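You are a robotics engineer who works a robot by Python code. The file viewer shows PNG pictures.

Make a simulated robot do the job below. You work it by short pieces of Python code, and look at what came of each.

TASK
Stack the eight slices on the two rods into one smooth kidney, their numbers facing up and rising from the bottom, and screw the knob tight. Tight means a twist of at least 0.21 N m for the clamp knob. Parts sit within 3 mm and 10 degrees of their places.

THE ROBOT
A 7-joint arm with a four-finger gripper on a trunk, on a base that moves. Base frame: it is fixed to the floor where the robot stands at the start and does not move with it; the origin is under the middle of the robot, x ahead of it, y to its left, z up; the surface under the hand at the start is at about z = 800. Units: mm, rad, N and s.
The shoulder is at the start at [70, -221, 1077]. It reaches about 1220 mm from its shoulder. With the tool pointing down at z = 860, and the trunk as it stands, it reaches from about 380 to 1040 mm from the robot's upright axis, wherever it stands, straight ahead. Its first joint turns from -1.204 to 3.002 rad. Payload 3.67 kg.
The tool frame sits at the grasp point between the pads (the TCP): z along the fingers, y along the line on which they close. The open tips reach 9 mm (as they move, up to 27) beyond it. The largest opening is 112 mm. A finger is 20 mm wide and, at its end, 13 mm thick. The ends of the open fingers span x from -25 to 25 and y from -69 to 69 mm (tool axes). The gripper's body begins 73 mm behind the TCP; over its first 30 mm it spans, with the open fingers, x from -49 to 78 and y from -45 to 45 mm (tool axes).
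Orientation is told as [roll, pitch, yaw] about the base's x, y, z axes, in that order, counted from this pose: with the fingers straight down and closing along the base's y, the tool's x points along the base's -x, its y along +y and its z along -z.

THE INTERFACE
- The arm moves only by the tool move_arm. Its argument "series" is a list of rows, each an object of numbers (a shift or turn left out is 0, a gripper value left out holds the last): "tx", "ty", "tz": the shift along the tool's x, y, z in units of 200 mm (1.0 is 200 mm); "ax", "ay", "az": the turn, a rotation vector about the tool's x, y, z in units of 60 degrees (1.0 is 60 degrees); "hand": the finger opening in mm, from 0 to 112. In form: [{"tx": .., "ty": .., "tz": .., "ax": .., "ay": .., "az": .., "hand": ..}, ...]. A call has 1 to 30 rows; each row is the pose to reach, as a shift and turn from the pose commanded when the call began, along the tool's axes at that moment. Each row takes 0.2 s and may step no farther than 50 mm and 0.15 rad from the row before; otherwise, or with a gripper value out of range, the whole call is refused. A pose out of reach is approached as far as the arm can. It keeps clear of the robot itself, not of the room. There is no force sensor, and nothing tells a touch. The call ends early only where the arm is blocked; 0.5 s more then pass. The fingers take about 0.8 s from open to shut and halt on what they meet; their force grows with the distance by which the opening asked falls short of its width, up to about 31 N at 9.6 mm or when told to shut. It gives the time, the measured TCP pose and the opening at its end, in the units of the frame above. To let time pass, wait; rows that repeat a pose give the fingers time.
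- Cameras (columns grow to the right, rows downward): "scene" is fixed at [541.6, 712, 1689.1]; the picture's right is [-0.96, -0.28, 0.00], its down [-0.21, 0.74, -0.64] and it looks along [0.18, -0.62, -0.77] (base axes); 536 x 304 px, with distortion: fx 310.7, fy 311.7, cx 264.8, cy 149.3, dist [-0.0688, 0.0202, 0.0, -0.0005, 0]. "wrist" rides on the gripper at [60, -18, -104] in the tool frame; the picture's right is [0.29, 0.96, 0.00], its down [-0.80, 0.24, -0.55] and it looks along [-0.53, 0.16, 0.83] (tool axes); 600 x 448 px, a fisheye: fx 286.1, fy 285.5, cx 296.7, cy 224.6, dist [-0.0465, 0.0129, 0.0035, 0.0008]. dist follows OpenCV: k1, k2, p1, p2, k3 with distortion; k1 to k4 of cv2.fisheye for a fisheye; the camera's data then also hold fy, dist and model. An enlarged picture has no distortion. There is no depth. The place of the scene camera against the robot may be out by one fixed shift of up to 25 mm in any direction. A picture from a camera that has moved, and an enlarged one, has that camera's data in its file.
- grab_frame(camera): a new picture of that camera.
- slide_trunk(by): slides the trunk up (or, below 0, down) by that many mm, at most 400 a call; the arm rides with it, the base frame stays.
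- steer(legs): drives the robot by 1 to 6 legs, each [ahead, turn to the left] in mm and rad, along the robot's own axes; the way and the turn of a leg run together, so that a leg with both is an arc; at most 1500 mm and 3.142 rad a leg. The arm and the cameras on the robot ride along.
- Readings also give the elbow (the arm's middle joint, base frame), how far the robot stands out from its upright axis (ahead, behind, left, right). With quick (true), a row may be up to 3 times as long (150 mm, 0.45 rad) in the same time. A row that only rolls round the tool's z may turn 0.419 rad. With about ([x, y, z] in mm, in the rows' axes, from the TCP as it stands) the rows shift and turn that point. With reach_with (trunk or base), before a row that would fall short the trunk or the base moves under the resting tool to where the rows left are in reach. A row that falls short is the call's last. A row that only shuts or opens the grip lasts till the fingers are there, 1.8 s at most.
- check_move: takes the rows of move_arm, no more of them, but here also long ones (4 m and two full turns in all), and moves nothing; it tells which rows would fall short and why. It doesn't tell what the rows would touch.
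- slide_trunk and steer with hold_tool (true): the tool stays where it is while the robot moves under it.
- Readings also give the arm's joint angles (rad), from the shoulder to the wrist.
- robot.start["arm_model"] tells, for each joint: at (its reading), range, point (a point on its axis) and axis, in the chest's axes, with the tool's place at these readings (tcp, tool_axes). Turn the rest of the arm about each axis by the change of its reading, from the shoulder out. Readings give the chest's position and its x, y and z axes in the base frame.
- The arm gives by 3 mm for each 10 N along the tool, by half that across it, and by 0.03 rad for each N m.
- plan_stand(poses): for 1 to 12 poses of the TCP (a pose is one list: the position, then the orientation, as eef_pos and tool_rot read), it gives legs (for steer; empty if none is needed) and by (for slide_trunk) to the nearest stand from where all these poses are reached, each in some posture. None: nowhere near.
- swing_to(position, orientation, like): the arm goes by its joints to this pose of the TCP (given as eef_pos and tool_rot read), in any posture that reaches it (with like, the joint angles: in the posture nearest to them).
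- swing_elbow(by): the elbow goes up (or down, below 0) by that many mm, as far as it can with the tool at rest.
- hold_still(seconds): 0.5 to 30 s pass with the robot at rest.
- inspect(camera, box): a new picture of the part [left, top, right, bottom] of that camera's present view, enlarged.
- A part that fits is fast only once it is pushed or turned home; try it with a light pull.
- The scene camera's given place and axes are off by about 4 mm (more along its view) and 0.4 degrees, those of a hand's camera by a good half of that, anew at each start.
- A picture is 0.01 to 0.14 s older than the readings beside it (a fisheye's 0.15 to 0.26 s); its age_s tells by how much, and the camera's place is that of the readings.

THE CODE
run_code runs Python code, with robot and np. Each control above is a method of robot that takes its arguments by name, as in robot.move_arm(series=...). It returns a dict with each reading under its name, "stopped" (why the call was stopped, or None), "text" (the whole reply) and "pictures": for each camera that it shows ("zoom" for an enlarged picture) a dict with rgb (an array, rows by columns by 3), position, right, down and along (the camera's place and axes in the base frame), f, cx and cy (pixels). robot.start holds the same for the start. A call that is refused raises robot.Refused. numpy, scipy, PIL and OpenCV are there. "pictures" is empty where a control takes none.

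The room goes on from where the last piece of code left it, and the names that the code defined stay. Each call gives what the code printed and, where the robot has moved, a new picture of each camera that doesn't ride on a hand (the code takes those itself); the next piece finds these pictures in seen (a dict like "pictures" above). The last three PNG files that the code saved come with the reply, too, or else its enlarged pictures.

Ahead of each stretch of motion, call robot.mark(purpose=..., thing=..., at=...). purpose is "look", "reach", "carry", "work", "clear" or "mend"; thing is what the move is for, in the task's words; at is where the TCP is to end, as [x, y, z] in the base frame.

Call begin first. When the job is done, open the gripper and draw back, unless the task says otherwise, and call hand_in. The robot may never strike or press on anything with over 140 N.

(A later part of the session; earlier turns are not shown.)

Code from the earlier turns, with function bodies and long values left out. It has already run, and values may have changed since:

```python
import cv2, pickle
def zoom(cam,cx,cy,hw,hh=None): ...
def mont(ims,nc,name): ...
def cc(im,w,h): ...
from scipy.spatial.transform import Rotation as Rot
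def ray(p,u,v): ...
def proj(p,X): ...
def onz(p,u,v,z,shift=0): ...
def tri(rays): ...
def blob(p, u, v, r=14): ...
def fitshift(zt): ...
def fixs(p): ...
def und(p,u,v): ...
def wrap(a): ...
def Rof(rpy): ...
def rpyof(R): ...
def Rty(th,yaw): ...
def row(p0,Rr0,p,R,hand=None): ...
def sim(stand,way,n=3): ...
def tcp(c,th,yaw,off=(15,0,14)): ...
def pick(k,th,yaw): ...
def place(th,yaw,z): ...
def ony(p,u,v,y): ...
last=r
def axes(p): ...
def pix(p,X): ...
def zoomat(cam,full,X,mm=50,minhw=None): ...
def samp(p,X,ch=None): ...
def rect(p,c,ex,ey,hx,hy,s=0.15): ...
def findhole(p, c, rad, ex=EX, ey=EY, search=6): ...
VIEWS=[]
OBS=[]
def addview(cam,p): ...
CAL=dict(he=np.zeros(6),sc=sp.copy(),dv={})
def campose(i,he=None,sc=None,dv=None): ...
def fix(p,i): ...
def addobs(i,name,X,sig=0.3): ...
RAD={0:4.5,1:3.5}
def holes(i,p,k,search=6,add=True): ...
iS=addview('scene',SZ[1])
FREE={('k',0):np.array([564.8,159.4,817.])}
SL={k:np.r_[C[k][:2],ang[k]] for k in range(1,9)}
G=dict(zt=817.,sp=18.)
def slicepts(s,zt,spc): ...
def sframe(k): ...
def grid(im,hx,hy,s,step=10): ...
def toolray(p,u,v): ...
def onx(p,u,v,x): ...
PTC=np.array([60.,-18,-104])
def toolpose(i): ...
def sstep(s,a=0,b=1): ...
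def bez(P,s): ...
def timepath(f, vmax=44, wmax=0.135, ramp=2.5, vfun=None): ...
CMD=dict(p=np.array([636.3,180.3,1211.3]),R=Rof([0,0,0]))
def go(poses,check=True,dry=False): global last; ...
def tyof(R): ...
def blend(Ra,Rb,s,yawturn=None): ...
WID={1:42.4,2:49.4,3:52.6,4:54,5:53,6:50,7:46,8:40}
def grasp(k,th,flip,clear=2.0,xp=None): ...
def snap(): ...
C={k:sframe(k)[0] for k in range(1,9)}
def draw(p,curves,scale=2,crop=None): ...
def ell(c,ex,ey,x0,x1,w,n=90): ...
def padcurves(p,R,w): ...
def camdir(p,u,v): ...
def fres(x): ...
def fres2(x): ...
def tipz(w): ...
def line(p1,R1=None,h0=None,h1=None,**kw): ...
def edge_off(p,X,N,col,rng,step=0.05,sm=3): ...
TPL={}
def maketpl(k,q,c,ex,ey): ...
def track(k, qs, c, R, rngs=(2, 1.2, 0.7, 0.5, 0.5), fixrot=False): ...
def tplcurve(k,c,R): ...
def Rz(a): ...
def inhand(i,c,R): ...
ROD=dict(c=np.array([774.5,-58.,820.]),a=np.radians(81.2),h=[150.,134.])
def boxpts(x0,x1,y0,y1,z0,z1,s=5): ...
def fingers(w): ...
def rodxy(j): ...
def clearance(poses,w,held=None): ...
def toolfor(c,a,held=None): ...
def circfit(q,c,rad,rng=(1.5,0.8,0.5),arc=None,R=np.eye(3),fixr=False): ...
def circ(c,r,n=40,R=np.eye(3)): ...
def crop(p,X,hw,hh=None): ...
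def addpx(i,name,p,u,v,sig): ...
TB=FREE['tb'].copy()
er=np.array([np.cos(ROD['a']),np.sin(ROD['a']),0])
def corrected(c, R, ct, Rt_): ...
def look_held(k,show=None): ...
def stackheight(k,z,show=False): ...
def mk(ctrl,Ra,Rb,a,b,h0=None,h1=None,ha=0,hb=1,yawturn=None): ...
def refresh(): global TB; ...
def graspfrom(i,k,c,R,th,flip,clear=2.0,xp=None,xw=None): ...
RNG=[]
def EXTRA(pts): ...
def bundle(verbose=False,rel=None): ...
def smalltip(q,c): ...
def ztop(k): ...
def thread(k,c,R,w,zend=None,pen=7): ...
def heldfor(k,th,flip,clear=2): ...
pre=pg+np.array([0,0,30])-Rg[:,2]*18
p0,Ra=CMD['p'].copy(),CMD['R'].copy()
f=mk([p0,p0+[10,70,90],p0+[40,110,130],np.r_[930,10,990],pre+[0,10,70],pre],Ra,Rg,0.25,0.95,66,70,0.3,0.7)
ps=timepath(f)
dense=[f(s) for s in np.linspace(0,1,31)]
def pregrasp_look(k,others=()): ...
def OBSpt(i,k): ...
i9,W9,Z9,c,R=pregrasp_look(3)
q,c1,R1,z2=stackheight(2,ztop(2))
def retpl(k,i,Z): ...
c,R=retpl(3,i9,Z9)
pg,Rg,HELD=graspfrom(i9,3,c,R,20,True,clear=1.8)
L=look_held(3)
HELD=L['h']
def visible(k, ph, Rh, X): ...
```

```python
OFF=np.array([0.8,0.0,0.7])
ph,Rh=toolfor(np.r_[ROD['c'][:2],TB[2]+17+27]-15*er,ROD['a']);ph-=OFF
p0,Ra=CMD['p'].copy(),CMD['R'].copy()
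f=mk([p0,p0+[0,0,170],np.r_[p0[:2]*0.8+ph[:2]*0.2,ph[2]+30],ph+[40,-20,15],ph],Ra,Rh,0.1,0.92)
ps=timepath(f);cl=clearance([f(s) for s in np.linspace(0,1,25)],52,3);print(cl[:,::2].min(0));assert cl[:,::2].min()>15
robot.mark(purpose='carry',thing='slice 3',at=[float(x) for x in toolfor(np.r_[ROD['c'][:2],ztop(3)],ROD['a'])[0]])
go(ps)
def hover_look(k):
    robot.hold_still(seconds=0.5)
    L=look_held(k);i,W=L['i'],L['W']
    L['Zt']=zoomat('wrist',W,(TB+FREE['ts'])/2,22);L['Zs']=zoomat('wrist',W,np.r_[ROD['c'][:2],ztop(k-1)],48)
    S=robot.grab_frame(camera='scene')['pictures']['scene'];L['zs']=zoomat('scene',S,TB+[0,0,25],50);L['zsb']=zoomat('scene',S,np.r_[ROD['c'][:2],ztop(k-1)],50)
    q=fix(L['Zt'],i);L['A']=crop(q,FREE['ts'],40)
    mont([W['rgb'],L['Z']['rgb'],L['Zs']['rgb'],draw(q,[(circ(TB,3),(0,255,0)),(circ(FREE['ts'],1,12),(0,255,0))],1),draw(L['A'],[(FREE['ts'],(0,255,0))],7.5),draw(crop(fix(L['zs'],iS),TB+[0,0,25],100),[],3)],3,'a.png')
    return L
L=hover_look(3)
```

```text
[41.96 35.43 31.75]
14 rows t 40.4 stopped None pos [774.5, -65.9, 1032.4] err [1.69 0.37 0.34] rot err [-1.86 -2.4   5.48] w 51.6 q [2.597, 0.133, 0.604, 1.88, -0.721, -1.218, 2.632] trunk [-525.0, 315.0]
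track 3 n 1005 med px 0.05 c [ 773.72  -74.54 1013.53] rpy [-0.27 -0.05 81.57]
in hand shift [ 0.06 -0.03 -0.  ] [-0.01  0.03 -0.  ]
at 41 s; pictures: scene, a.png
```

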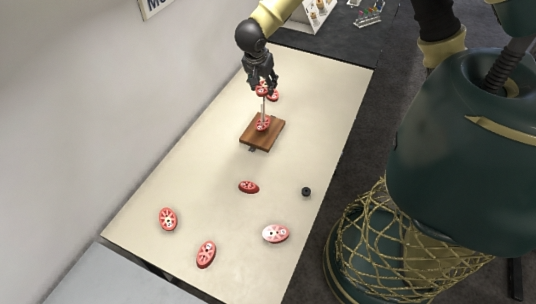

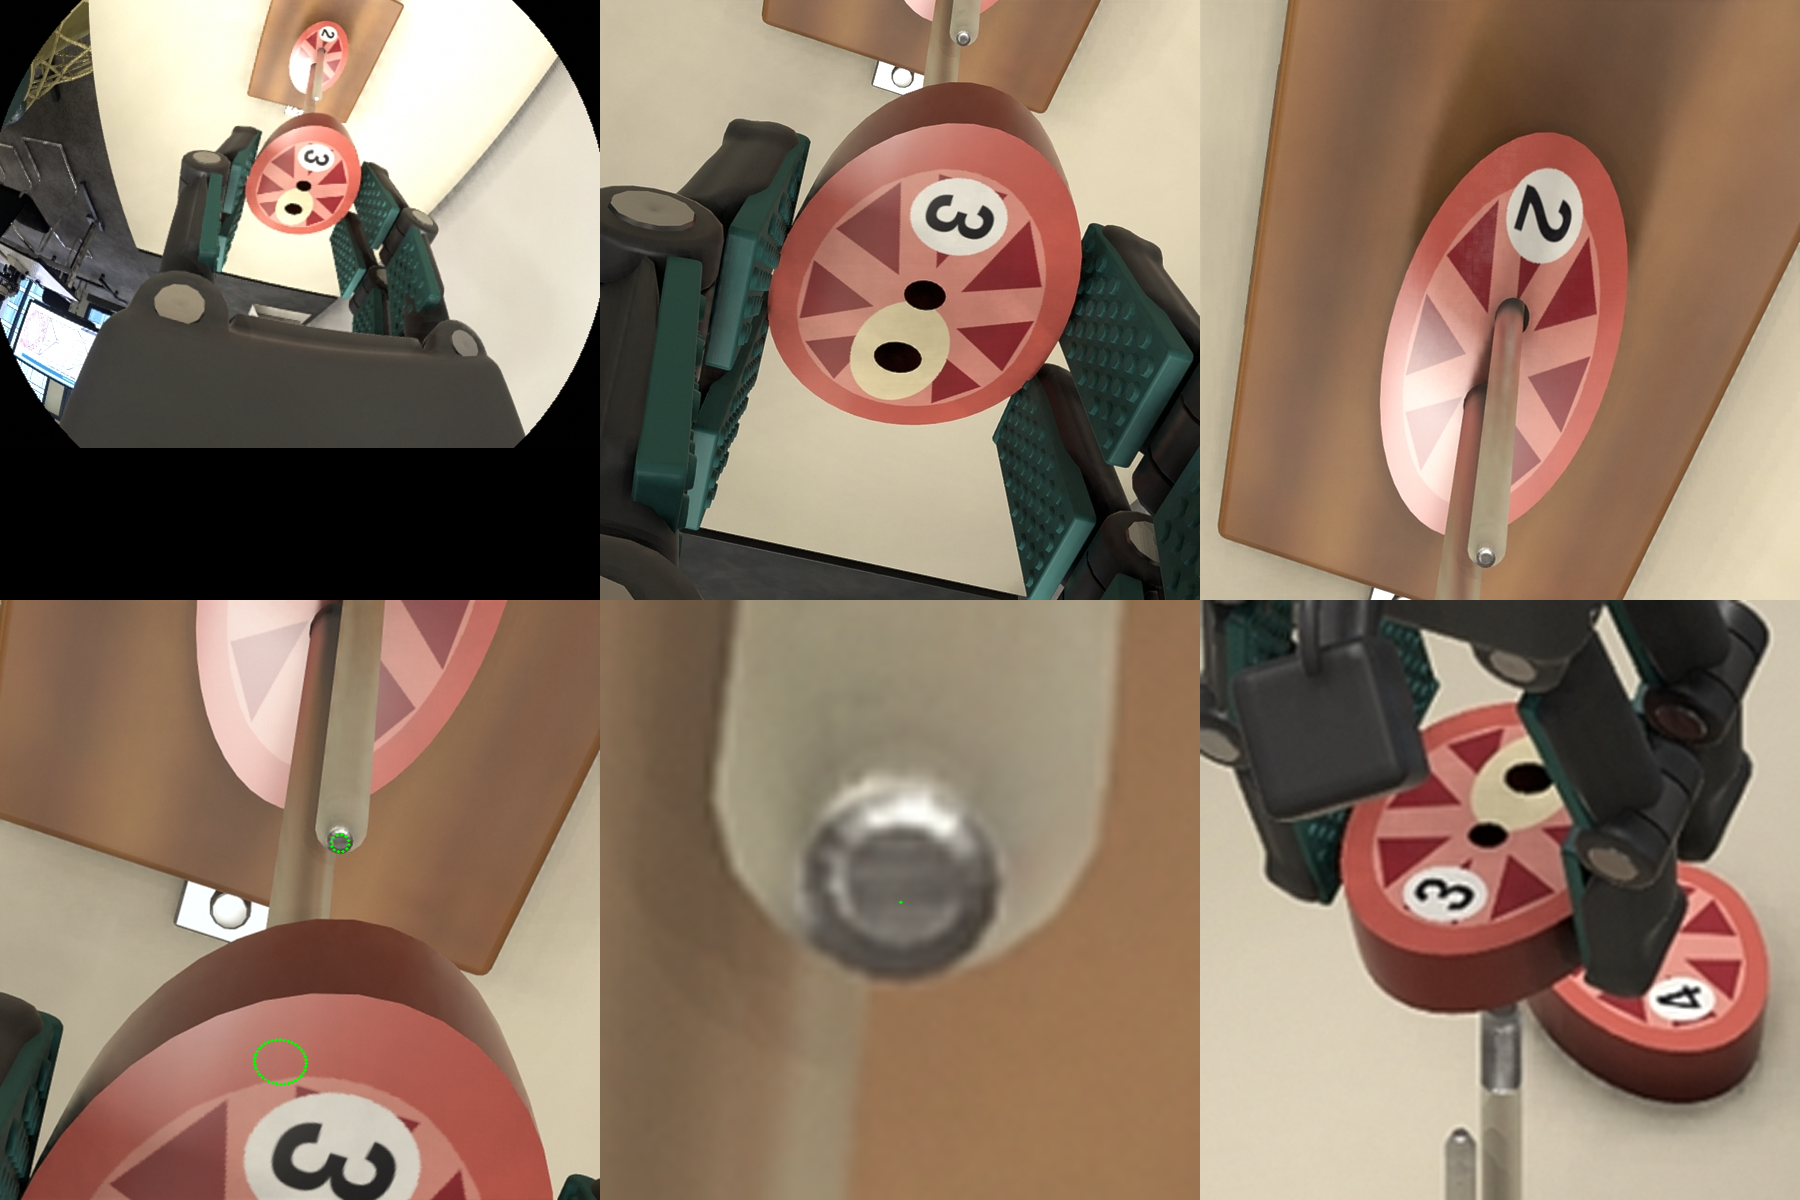

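```python
def localize(k,L,tip=None,scenehole=(1,),bigtip=None):
    i=L['i']
    if tip: addpx(i,'ts',L['A'],(tip[0]+.5)/7.5-.5,(tip[1]+.5)/7.5-.5,0.4)
    if bigtip is not None: addobs(i,'tb',bigtip,0.3)
    c0=np.r_[ROD['c'][:2],ztop(k-1)];qw=fix(L['Zs'],i)
    cs,Rs=track(k-1,fix(L['zsb'],iS),c0,Rz(ROD['a']));cw,Rw=track(k-1,qw,c0,Rz(ROD['a']),rngs=(3,2,1.2,0.7,0.5))
    n=('st',k-1,5);FREE[n]=c0+5*er;addobs(iS,n,cs+5*Rs[:,0],0.2);addobs(i,n,cw+5*Rw[:,0],0.3);RNG.append((i,n,np.linalg.norm(cw+5*Rw[:,0]-qw['position']),0.6))
    c,R=track(k,fix(L['Z'],i),L['c'],L['R']);rel=None
    for j in scenehole:
        X=c+(2*j-1)*9*R[:,0];hs,rd,e=findhole(fix(L['zs'],iS),X,RAD[j],search=4);print('scene hole',hs-X,rd,e)
        if e<0.15:
            n=('h',k,j);FREE[n]=X.copy();addobs(i,n,X,0.25);RNG.append((i,n,np.linalg.norm(X-qw['position']),0.3));addobs(iS,n,hs,0.2);rel=(n,['tb','ts'][j])
    bundle(rel=rel)
    c,R=track(k,fix(L['Z'],i),c,R,rngs=(3,2,1.2,0.7,0.5));print('stack top',FREE[('st',k-1,5)]-ROD['c']-5*er+[0,0,820],'expected',ztop(k-1))
    return c,R
c,R=localize(3,L,(300,288));HELD=inhand(L['i'],c,R);print(c-ROD['c'])
```

```text
track 2 n 829 med px 0.09 c [775.49 -59.8  853.57] rpy [-0.13 -0.03 81.21]
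track 2 n 849 med px 0.07 c [775.23 -58.7  853.96] rpy [-0.19 -0.01 81.22]
track 3 n 1005 med px 0.05 c [ 773.72  -74.54 1013.53] rpy [-0.27 -0.05 81.57]
scene hole [ 0.23 -0.56  0.  ] 3.455386656272477 0.05442482195955371
cost 19.4 max 1.05 (0, 'tb') rng [ 0.12 -0.08 -0.03] extra [-0.11 -0.06  0.4  -0.78  1.25  0.84] zt 816.09 dv [ 0.12  0.07  0.22 -1.02  0.69  0.02]
rel (('h', 3, 1), 'ts') [ -0.89 -15.26  59.04] sd [0.13 0.39 0.57]
track 3 n 1005 med px 0.05 c [ 773.78  -74.57 1013.86] rpy [-0.23  0.04 81.57]
stack top [  0.5    0.34 854.3 ] expected 855.2791532168313
[ -0.84 -15.28 193.86]
at 41 s; pictures: none, as the robot has not moved
```

```python
def thread(k,c,R,w,pen=7,gap=0.0,th=16.9):
    pt,Rt=corrected(c,R,np.r_[ROD['c'][:2],TB[2]+17-pen],Rz(ROD['a']))
    zend=FREE[('st',k-1,5)][2]+th+gap
    pend=pt+[0,0,zend-(TB[2]+17-pen)]
    p,_=toolpose(len(VIEWS)-1);off=p-CMD['p']
    cl=clearance([(pt+off+(pend-pt)*s,Rt,None) for s in np.linspace(0,1,14)],w);print('correction',pt-CMD['p'],Rot.from_matrix(Rt@CMD['R'].T).as_rotvec(degrees=True),'body clearance',cl[:,0].min())
    assert cl[:,0].min()>1.5
    p0,Ra=CMD['p'].copy(),CMD['R'].copy();D=p0[2]-pt[2];sb=max(0.15,(D-pen-14)/D)
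    f=lambda s:(np.r_[p0[:2]+(pt-p0)[:2]*(1-(1-min(1,s/sb))**2),p0[2]-D*s],blend(Ra,Rt,sstep(s,0,sb)),None)
    go(timepath(f,vfun=lambda s:6.5+13*np.clip(((1-s)*D-16)/20,0,1),ramp=1.2))
    L=look_held(k)
    ok=np.linalg.norm(L['dp'])<0.8 and np.linalg.norm(L['dr'])<1.5
    if ok: go(line(pend,vmax=22,ramp=2.5))
    Lb=look_held(k)
    mont([L['Z']['rgb'],Lb['Z']['rgb'],Lb['W']['rgb'],zoomat('scene',robot.grab_frame(camera='scene')['pictures']['scene'],ROD['c']+[0,0,70],180)['rgb']],2,'a.png')
    return ok,pend
ok,pend=thread(3,c,R,51.6);print(ok)
```

```text
correction [  0.96  15.25 -32.01] [ 0.07  0.22 -0.4 ] body clearance 3.8364089262611163
6 rows t 42.3 stopped None pos [773.8, -51.5, 1000.6] err [ 0.03 -0.48  0.55] rot err [-2.93  1.37  2.8 ] w 51.6 q [2.555, 0.094, 0.6, 1.88, -0.717, -1.178, 2.663] trunk [-525.0, 315.0]
track 3 n 1005 med px 0.05 c [771.87 -58.84 982.3 ] rpy [ 0.28  0.17 81.06]
in hand shift [-0.  0. -0.] [-0.01 -0.    0.  ]
8 rows t 44.2 stopped None pos [774.4, -51.2, 889.1] err [ 0.63 -0.18 -0.32] rot err [-2.93  1.37  2.8 ] w 51.6 q [2.445, -0.005, 0.51, 1.911, -0.747, -0.981, 2.714] trunk [-525.0, 315.0]
track 3 n 920 med px 0.06 c [773.97 -57.92 872.3 ] rpy [ 0.25  0.28 81.04]
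in hand shift [ 0.01 -0.01 -0.  ] [-0.01 -0.    0.01]
True
at 44 s; pictures: scene, a.png
```

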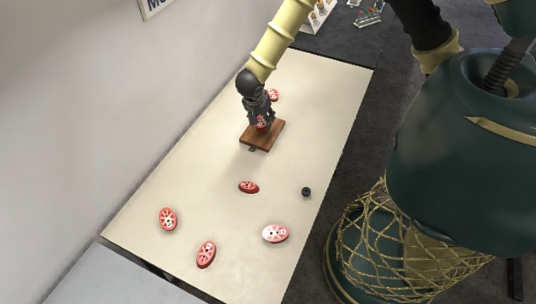

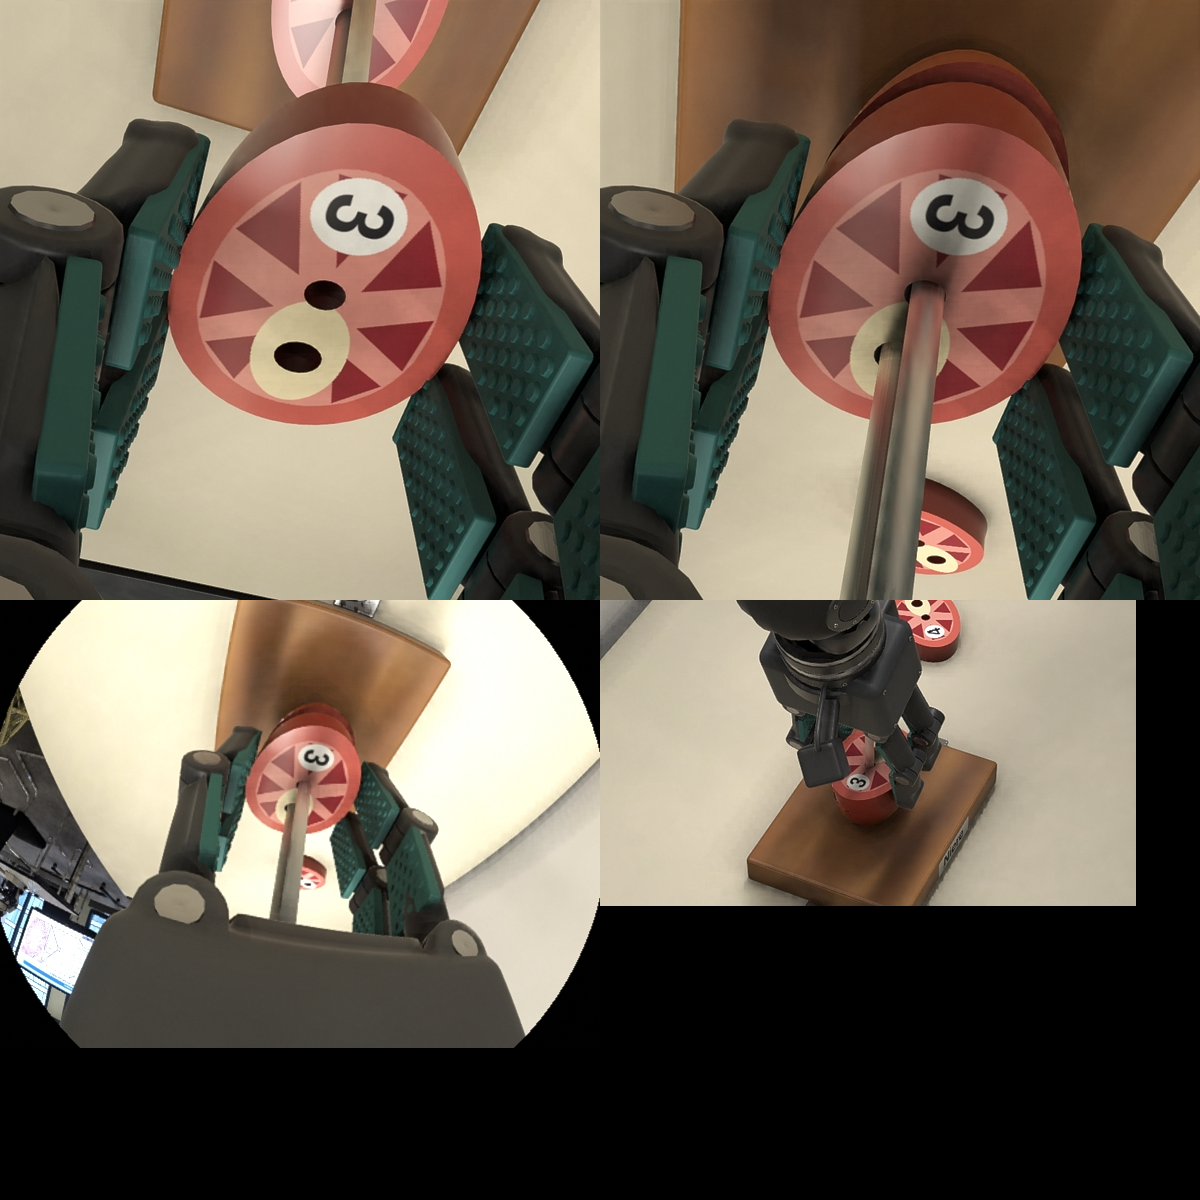

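```python
def leave_to(kprev,k,th,flip,wopen,wpre,ctrl,a=0.3,b=0.95,yawturn=None,dry=False,minc=12):
    pg,Rg=grasp(k,th,flip);pre=pg+np.array([0,0,30])-Rg[:,2]*18-OFF
    p0,Ra=CMD['p'].copy(),CMD['R'].copy()
    f=mk(ctrl(p0,pre),Ra,Rg,a,b,wopen,wpre,0.4,0.8,yawturn)
    ps=timepath(f);cl=clearance([f(s) for s in np.linspace(0,1,31)],wopen);print(cl.T[[0,2]].round(0))
    if dry or cl[1:,[0,2]].min()<minc: go(ps,dry=True);return False
    go(ps,dry=True)
    robot.mark(purpose='clear',thing='slice %d'%kprev,at=[float(x) for x in p0])
    go([(p0,Ra,wopen)])
    robot.mark(purpose='reach',thing='slice %d'%k,at=[float(x) for x in pg])
    go(ps);return True
if leave_to(3,4,12,True,68,72,lambda p0,pre:[p0,p0+[3,20,150],p0+[0,0,210],np.r_[pre[0],pre[1]+40,1060],pre+[0,0,90],pre]):
    i10,W10,Z10,c,R=pregrasp_look(4)
    q,c1,R1,z3=stackheight(3,871)
    mont([W10['rgb'],draw(fix(Z10,i10),[(tplcurve(4,c,R),(0,255,0))],1),draw(crop(q,c1,100),[],3)],3,'a.png')
```

```text
[[  5.  25.  45.  64.  80.  94. 106. 116. 123. 127. 131. 133. 134. 135. 134. 129. 125. 120. 115. 111. 108. 107. 107. 108. 110. 113. 115. 118. 120. 117. 113.]
 [ 28.  28.  28.  28.  29.  29.  32.  35.  39.  41.  44.  47.  52.  58.  65.  74.  85.  96. 103. 110. 116. 122. 126. 129. 131. 132. 133. 134. 136. 137. 138.]]
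14 every row is in reach
1 rows t 44.7 stopped None pos [774.5, -51.3, 888.7] err [ 0.73 -0.28 -0.72] rot err [-2.93  1.37  2.8 ] w 68.5 q [2.445, -0.005, 0.51, 1.911, -0.747, -0.981, 2.714] trunk [-525.0, 315.0]
14 rows t 47.9 stopped None pos [794.3, -268.4, 879.0] err [-0.82  0.89  1.54] rot err [-1.04  0.43  1.23] w 72.3 q [2.492, 0.524, 0.367, 2.089, -1.267, -0.838, 1.927] trunk [-525.0, 315.0]
view 20 4 0 [ 0.65 -0.32  0.  ] 4.62 0.02
view 20 4 1 [ 0.66 -0.35  0.  ] 3.63 0.01
track 4 n 918 med px 0.59 c [ 802.64 -277.55  815.81] rpy [  0.29   0.2  127.82]
cost 19.6 max 1.02 (0, 'tb') rng [-0.06 -0.03 -0.11] extra [-0.13 -0.06  0.41 -0.76  1.25  0.86] zt 816.02 dv [-0.45  0.2   0.11  0.06  0.21 -0.06]
track 4 n 918 med px 0.59 c [ 802.12 -277.32  815.94] rpy [  0.29   0.19 127.83]
bundle [ 802.18 -277.23  816.02] 127.88844896301252
true-cmd [-0.08 -0.53 -0.14] [-0.96 -3.3   2.38]
track 3 n 889 med px 0.09 c [773.88 -57.58 873.02] rpy [ 0.04  0.08 81.  ]
top z by scene [774.58 -59.35 871.13] 0.31446362795276633
at 48 s; pictures: scene, a.png
```

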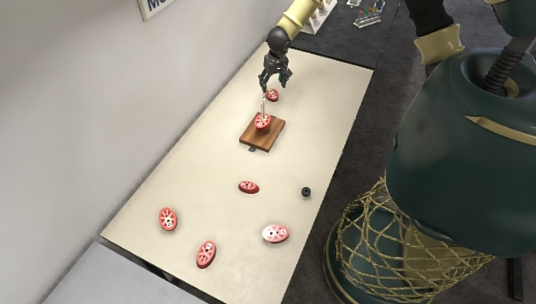

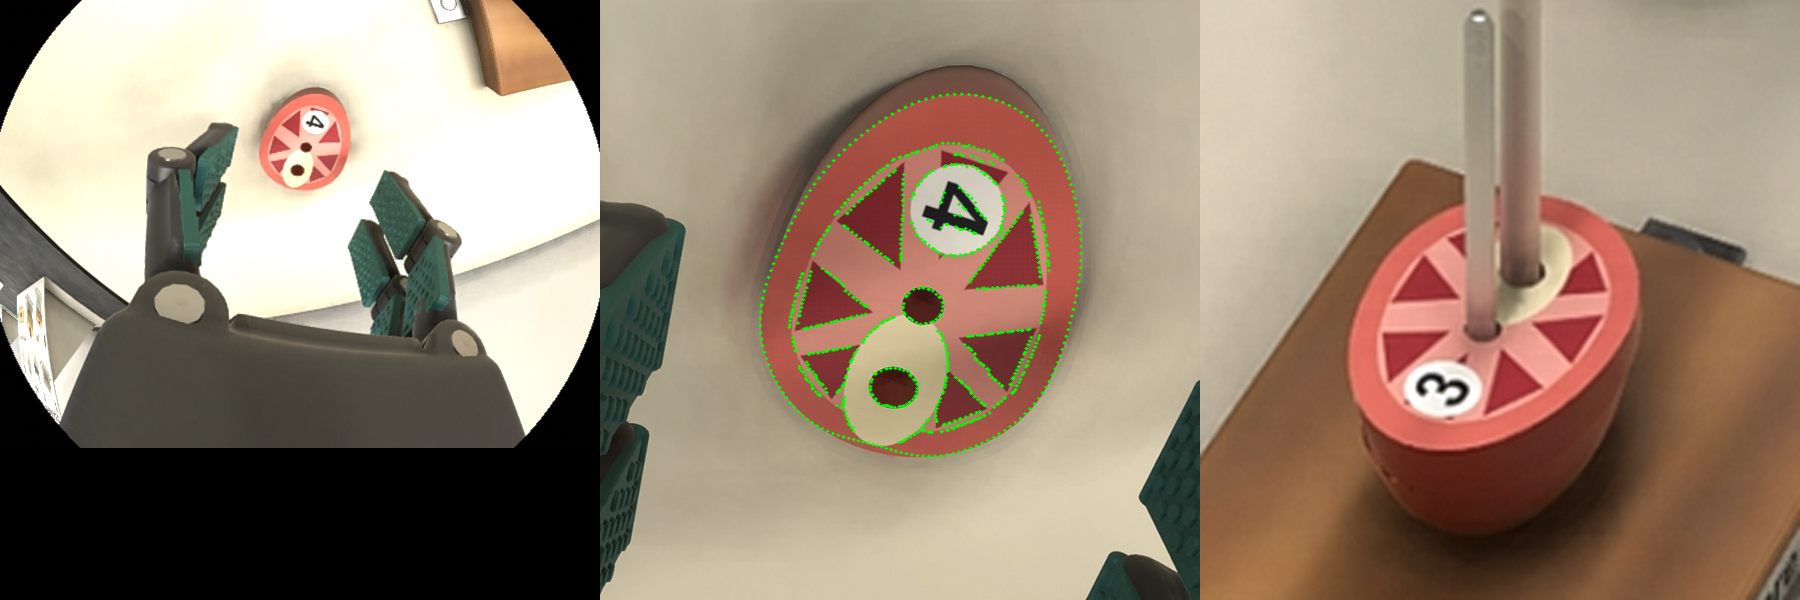

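```python
def take(k,i,Z,th,flip,clear=1.8,xw=None,squeeze=11):
    global HELD
    c,R=retpl(k,i,Z)
    pg,Rg,HELD=graspfrom(i,k,c,R,th,flip,clear=clear,xw=xw);print('grasp',pg,HELD[0])
    go(line(pg,Rg,vmax=22,ramp=1.5)+[(pg,Rg,None),(pg,Rg,WID[k]-squeeze)])
    L=look_held(k);HELD=L['h'];return L
def hoverpose(k,dz=27,margin=6):
    for dy in np.arange(0,80,1.):
        sgn=np.sign(HELD[1][0,0])   # +1: the slice's x points to the camera side
        ph,Rh=toolfor(np.r_[ROD['c'][:2],TB[2]+17+dz]-sgn*dy*er,ROD['a'])
        if (visible(k,ph,Rh,FREE['ts'])>margin if sgn>0 else visible(k,ph,Rh,TB)>margin+1): print('dy',dy,sgn);return ph-OFF,Rh
def carry(k,ph,Rh,ctrl,a=0.1,b=0.92,yawturn=None):
    p0,Ra=CMD['p'].copy(),CMD['R'].copy();f=mk(ctrl(p0,ph),Ra,Rh,a,b,yawturn=yawturn)
    ps=timepath(f);cl=clearance([f(s) for s in np.linspace(0,1,31)],WID[k],k);print(cl[:,::2].min(0));assert cl[:,::2].min()>15
    robot.mark(purpose='carry',thing='slice %d'%k,at=[float(x) for x in toolfor(np.r_[ROD['c'][:2],ztop(k)],ROD['a'])[0]])
    go(ps)
L=take(4,i10,Z10,12,True,xw=2.0)
assert np.linalg.norm(L['dr'])<2 and abs(last['width']-WID[4])<3
ph,Rh=hoverpose(4)
carry(4,ph,Rh,lambda p0,ph:[p0,p0+[0,0,170],np.r_[p0[:2]*0.8+ph[:2]*0.2,ph[2]+30],ph+[5,-45,15],ph])
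L=hover_look(4)
```

```text
track 4 n 918 med px 0.59 c [ 802.12 -277.32  815.94] rpy [  0.29   0.18 127.83]
spacing 18.008
yaw diff 0.059
tpl 4 804 x -24.15 44.88 w 54.01 at 1.7
grasp [ 799.23 -272.78  830.22] [-1.96  0.   14.87]
6 rows t 50.2 stopped None pos [799.4, -272.4, 830.0] err [ 0.17  0.38 -0.22] rot err [-0.25  1.04  0.29] w 52.5 q [2.416, 0.508, 0.347, 2.077, -1.34, -0.778, 1.983] trunk [-525.0, 315.0]
track 4 n 966 med px 0.05 c [ 802.3  -277.66  815.78] rpy [ -0.11   0.08 127.84]
in hand shift [-0.09 -0.08 -0.08] [-0.1   0.03  0.07]
dy 27.0 1.0
[107.87  36.28  31.47]
12 rows t 53.2 stopped None pos [771.7, -80.4, 1027.1] err [ 1.03  0.58 -2.07] rot err [ 3.97 -0.64  2.64] w 52.5 q [2.63, 0.19, 0.559, 1.93, -0.665, -1.089, 2.567] trunk [-525.0, 315.0]
track 4 n 966 med px 0.07 c [ 770.65  -85.81 1012.56] rpy [-0.05 -0.19 81.42]
in hand shift [ 0.01 -0.02 -0.  ] [-0.01  0.    0.01]
at 54 s; pictures: scene, a.png
```

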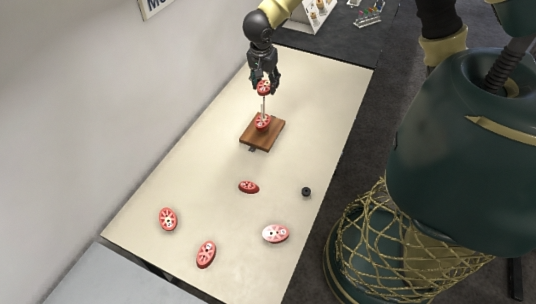

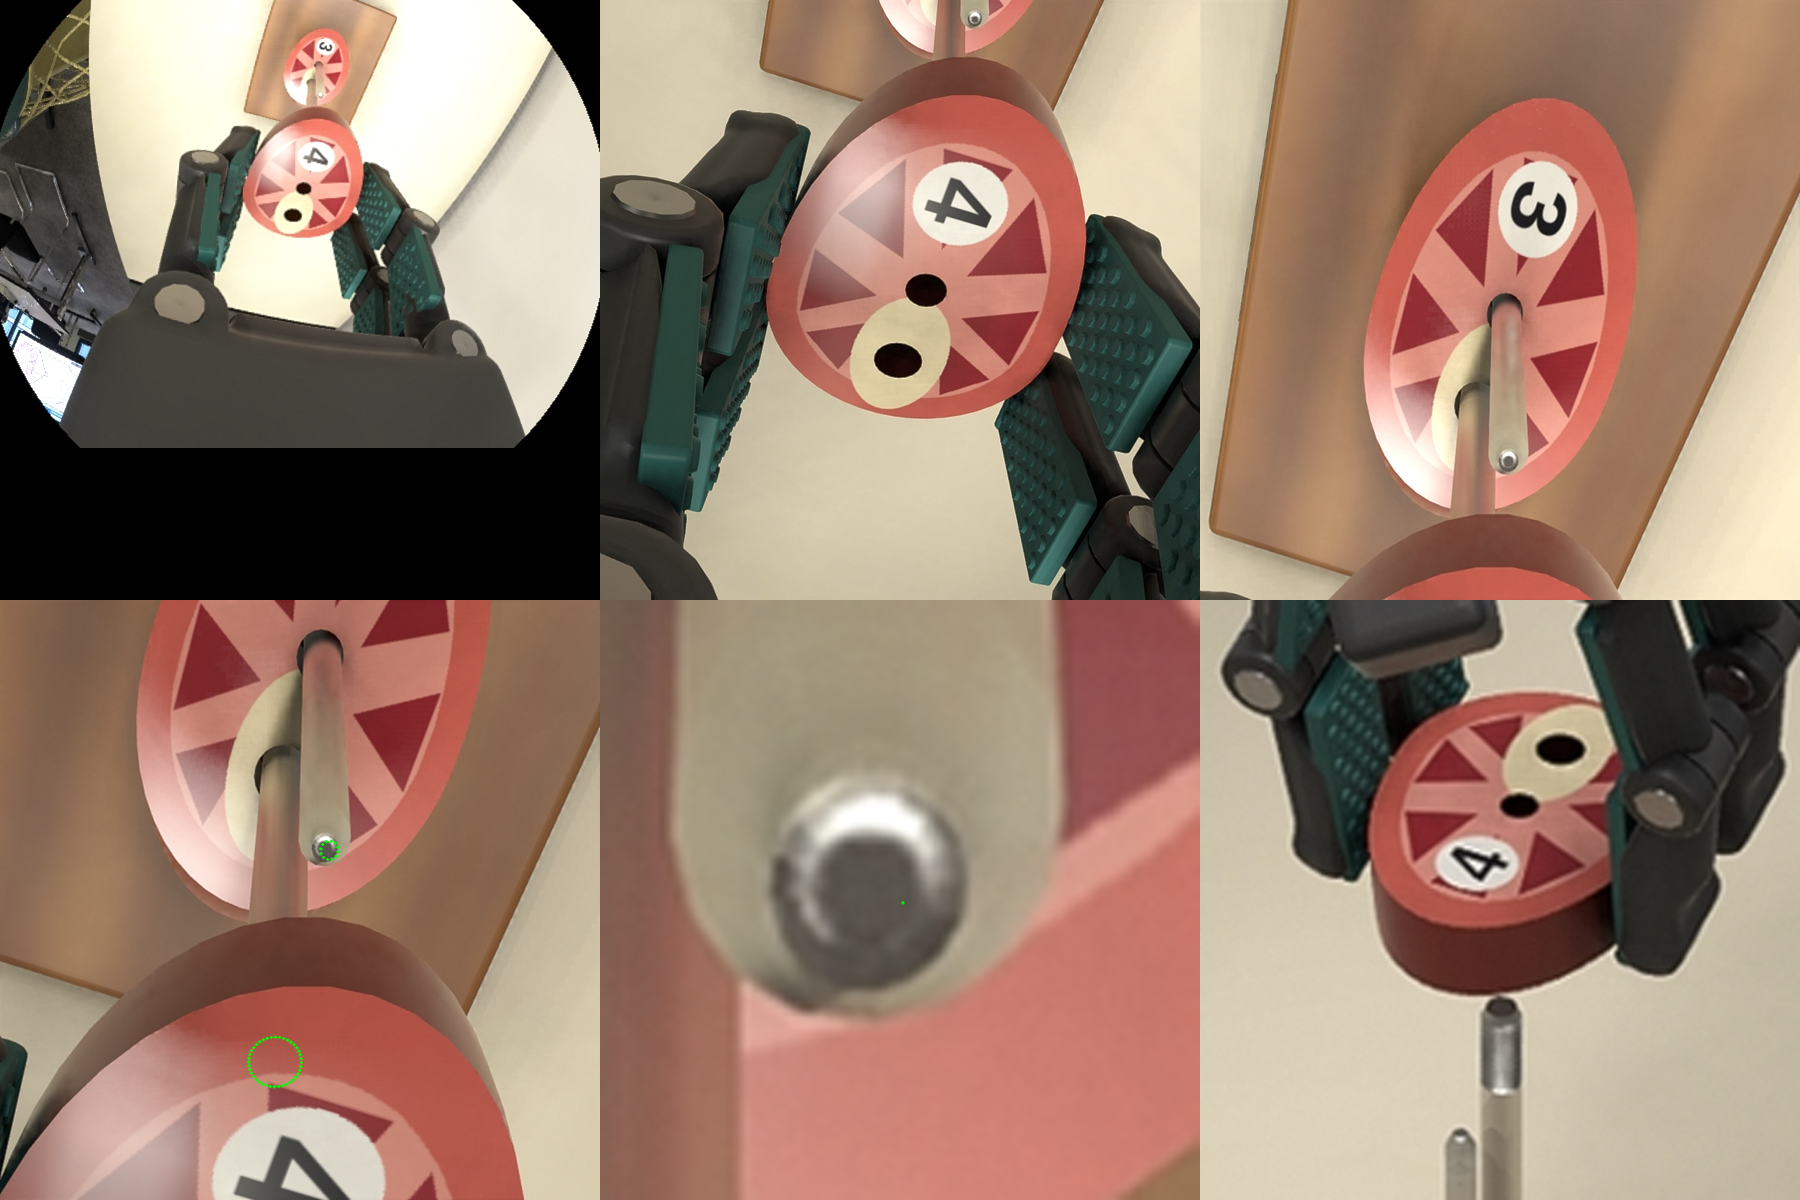

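```python
c,R=localize(4,L,(268,290),scenehole=(0,1));HELD=inhand(L['i'],c,R);print(c-ROD['c'])
assert np.linalg.norm(CAL['dv'][L['i']][:3])<2.5
ok,pend=thread(4,c,R,52.5);print(ok)
```

```text
track 3 n 879 med px 0.08 c [773.96 -57.84 872.74] rpy [ 0.04  0.08 81.01]
track 3 n 893 med px 0.07 c [773.76 -58.7  872.06] rpy [-0.14  0.41 81.  ]
track 4 n 966 med px 0.07 c [ 770.65  -85.81 1012.56] rpy [-0.05 -0.19 81.42]
scene hole [ 0.56 -0.08  0.  ] 4.443535273526725 0.0559601995412712
scene hole [ 0.55 -0.06  0.  ] 3.4391517947182986 0.054068783580783174
cost 20.7 max 1.06 (0, 'tb') rng [ 0.53 -0.05 -0.06] extra [ 0.46 -0.83  1.29  0.78 -0.8   0.72] zt 816.09 dv [ 0.39 -0.04 -0.13 -0.54 -0.34  0.22]
rel (('h', 4, 1), 'ts') [ -3.55 -26.59  57.67] sd [0.13 0.27 0.46]
track 4 n 966 med px 0.07 c [ 771.1   -85.91 1012.49] rpy [-0.08 -0.15 81.43]
stack top [ -0.32   0.29 871.62] expected 872.3596508006691
[ -3.52 -26.64 192.49]
correction [  3.57  26.67 -30.6 ] [-0.13  0.1  -0.26] body clearance 7.351924914029715
7 rows t 55.6 stopped None pos [774.4, -54.4, 998.3] err [ 0.16 -0.09 -0.26] rot err [ 4.16 -3.14  0.39] w 52.5 q [2.585, 0.141, 0.572, 1.916, -0.665, -1.052, 2.611] trunk [-525.0, 315.0]
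track 4 n 966 med px 0.07 c [774.84 -58.42 984.69] rpy [-0.06  0.04 81.  ]
in hand shift [-0.   -0.01  0.  ] [-0.01 -0.   -0.  ]
7 rows t 57.5 stopped None pos [774.9, -53.7, 906.3] err [0.66 0.61 1.11] rot err [ 4.16 -3.14  0.39] w 52.5 q [2.48, 0.079, 0.515, 1.95, -0.724, -0.894, 2.67] trunk [-525.0, 315.0]
track 4 n 895 med px 0.07 c [773.19 -58.01 891.8 ] rpy [ 0.02 -0.02 80.93]
in hand shift [ 0.   -0.03 -0.  ] [-0.01  0.01  0.  ]
True
at 57 s; pictures: scene, a.png
```

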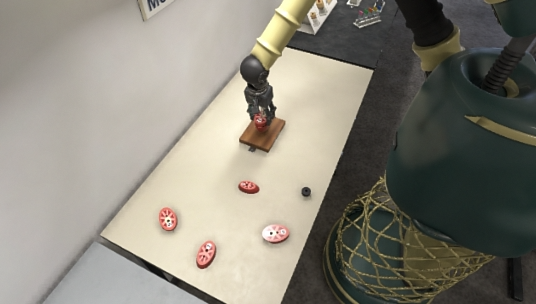

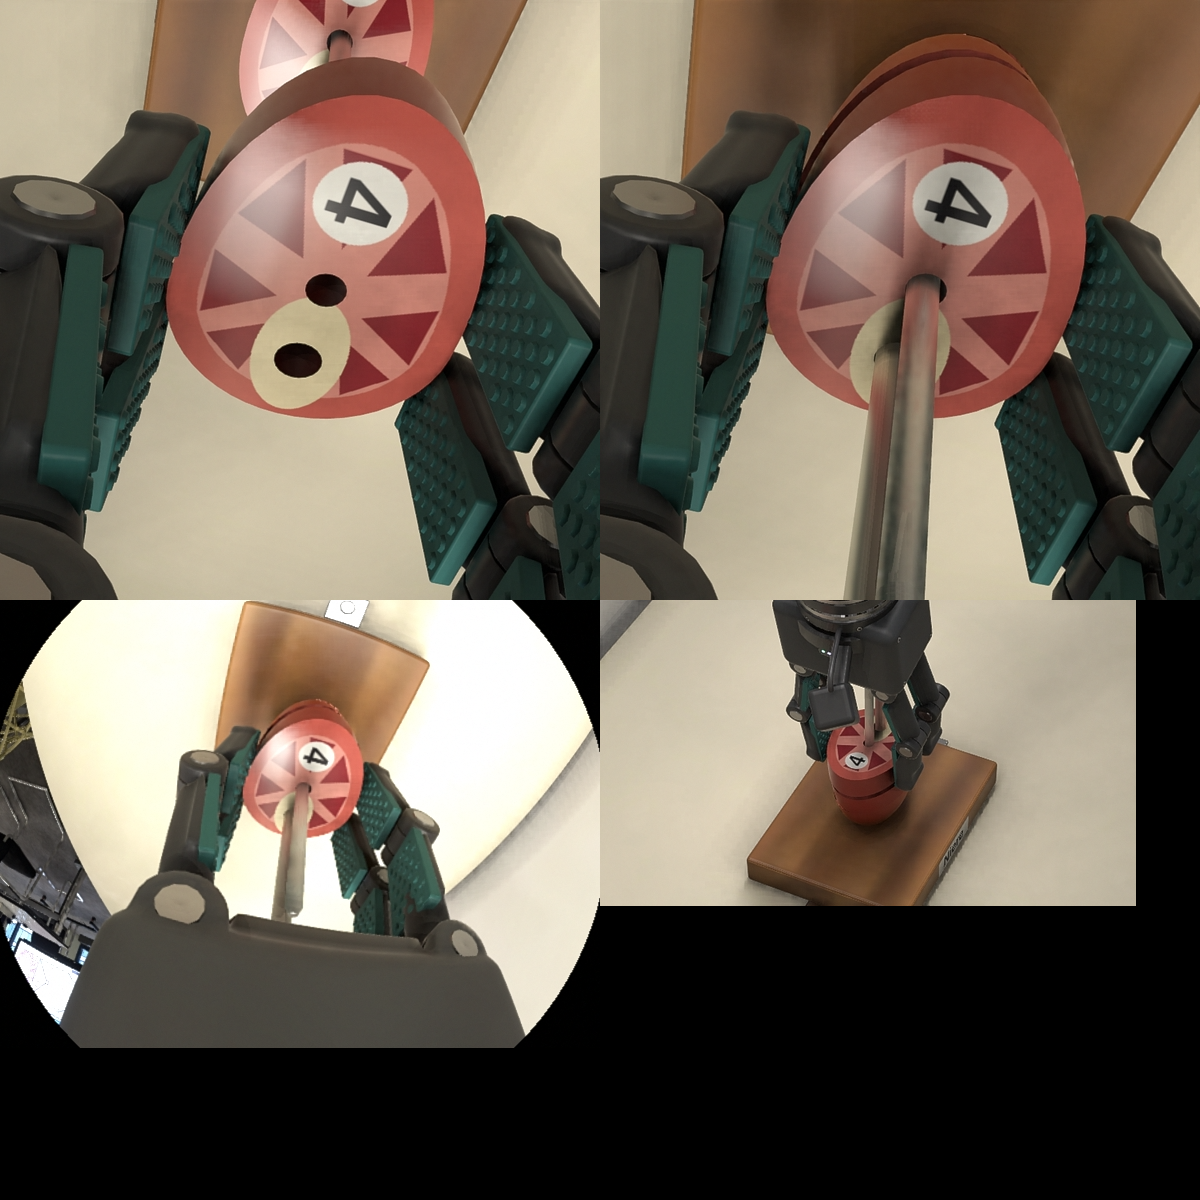

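```python
if leave_to(4,5,20,True,68,72,lambda p0,pre:[p0,p0+[3,20,170],p0+[-20,130,150],np.r_[pre[0]+30,pre[1]-70,1020],pre+[0,0,70],pre],a=0.15,b=0.97):
    i11,W11,Z11,c,R=pregrasp_look(5)
    q,c1,R1,z4=stackheight(4,888)
    mont([W11['rgb'],draw(fix(Z11,i11),[(tplcurve(5,c,R),(0,255,0))],1),draw(crop(q,c1,100),[],3)],3,'a.png')
```

```text
[[ 10.  36.  60.  80.  97. 113. 127. 140. 153. 165. 177. 190. 204. 216. 229. 241. 253. 266. 276. 287. 297. 307. 317. 326. 334. 341. 348. 352. 356. 358. 359.]
 [ 29.  28.  27.  24.  23.  29.  42.  57.  71.  86. 103. 122. 142. 158. 172. 185. 199. 213. 227. 242. 258. 273. 288. 300. 311. 321. 330. 337. 342. 345. 346.]]
22 every row is in reach
1 rows t 58.0 stopped None pos [774.6, -53.5, 905.8] err [0.36 0.81 0.61] rot err [ 4.16 -3.14  0.39] w 67.6 q [2.48, 0.079, 0.515, 1.951, -0.723, -0.89, 2.67] trunk [-525.0, 315.0]
22 rows t 62.9 stopped None pos [611.2, 322.6, 879.1] err [ 0.48  1.49 -0.18] rot err [-3.01 -0.19 -1.22] w 71.5 q [2.372, -0.26, 1.068, 1.963, -1.372, -0.721, 1.653] trunk [-525.0, 315.0]
view 25 5 0 [ 0.18 -0.08  0.  ] 4.63 0.02
view 25 5 1 [ 0.12 -0.09  0.  ] 3.65 0.01
track 5 n 1060 med px 0.1 c [624.37 326.71 816.68] rpy [   0.09   -0.17 -155.71]
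cost 20.8 max 1.06 (0, 'tb') rng [-0.05 -0.06  0.21] extra [ 0.47 -0.84  1.3   0.76 -0.8   0.71] zt 816.16 dv [ 0.12  0.15 -0.38  0.01  0.03  0.08]
track 5 n 1060 med px 0.1 c [624.51 326.89 816.27] rpy [   0.09   -0.16 -155.7 ]
bundle [624.55 326.89 816.16] -155.7217326169565
true-cmd [ 0.26  0.05 -0.92] [-2.57  2.9  -1.87]
track 4 n 881 med px 0.1 c [774.46 -58.02 889.97] rpy [-0.08  0.03 81.15]
top z by scene [774.72 -59.29 888.71] 0.2247714078236502
at 63 s; pictures: scene, a.png
```

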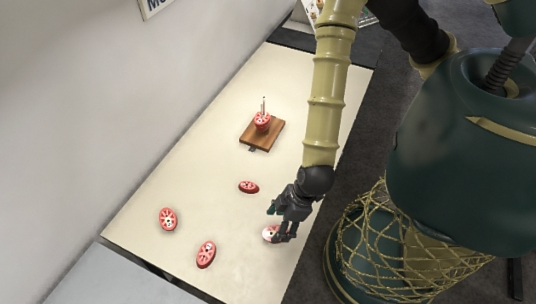

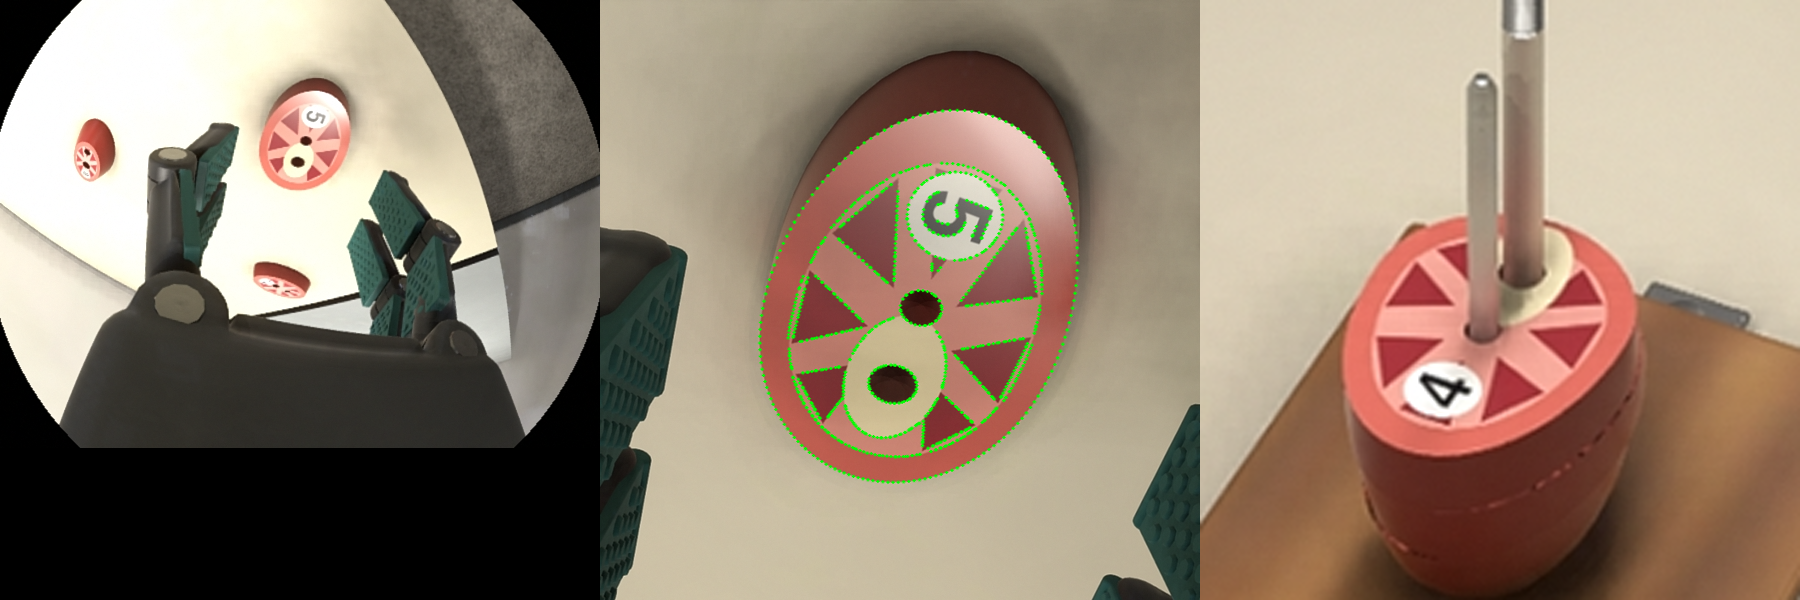

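```python
L=take(5,i11,Z11,20,True,xw=1.3)
assert np.linalg.norm(L['dr'])<2 and abs(last['width']-WID[5])<3
ph,Rh=hoverpose(5,dz=55,margin=4.5)
carry(5,ph,Rh,lambda p0,ph:[p0,p0+[0,0,170],np.r_[p0[:2]*0.7+ph[:2]*0.3,ph[2]+20],ph+[-20,70,15],ph],a=0.07,b=0.98)
L=hover_look(5)
```

```text
track 5 n 1060 med px 0.1 c [624.51 326.89 816.27] rpy [   0.09   -0.16 -155.7 ]
spacing 17.979
yaw diff -0.037
tpl 5 869 x -35.5 43.87 w 53.11 at 1.1
grasp [617.52 323.77 833.85] [-1.22 -0.   18.17]
6 rows t 65.4 stopped None pos [617.3, 326.2, 834.7] err [-0.22  2.43  0.85] rot err [-2.97  2.02 -2.15] w 53.2 q [2.258, -0.276, 1.047, 1.946, -1.506, -0.756, 1.733] trunk [-525.0, 315.0]
track 5 n 1031 med px 0.05 c [625.18 327.96 815.9 ] rpy [   0.11    0.05 -155.39]
in hand shift [-0.07 -0.1   0.33] [-0.12 -0.18 -0.42]
dy 7.0 1.0
[157.85  64.8   58.06]
21 rows t 70.0 stopped None pos [774.0, -57.8, 1060.7] err [-0.04  1.07  0.51] rot err [-0.66  2.49  0.79] w 53.2 q [2.602, 0.157, 0.649, 1.848, -0.717, -1.29, 2.642] trunk [-525.0, 315.0]
track 5 n 1031 med px 0.06 c [ 774.21  -66.97 1042.9 ] rpy [ 0.14  0.1  81.41]
in hand shift [ 0.05  0.01 -0.03] [-0.01  0.01  0.01]
at 71 s; pictures: scene, a.png
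```

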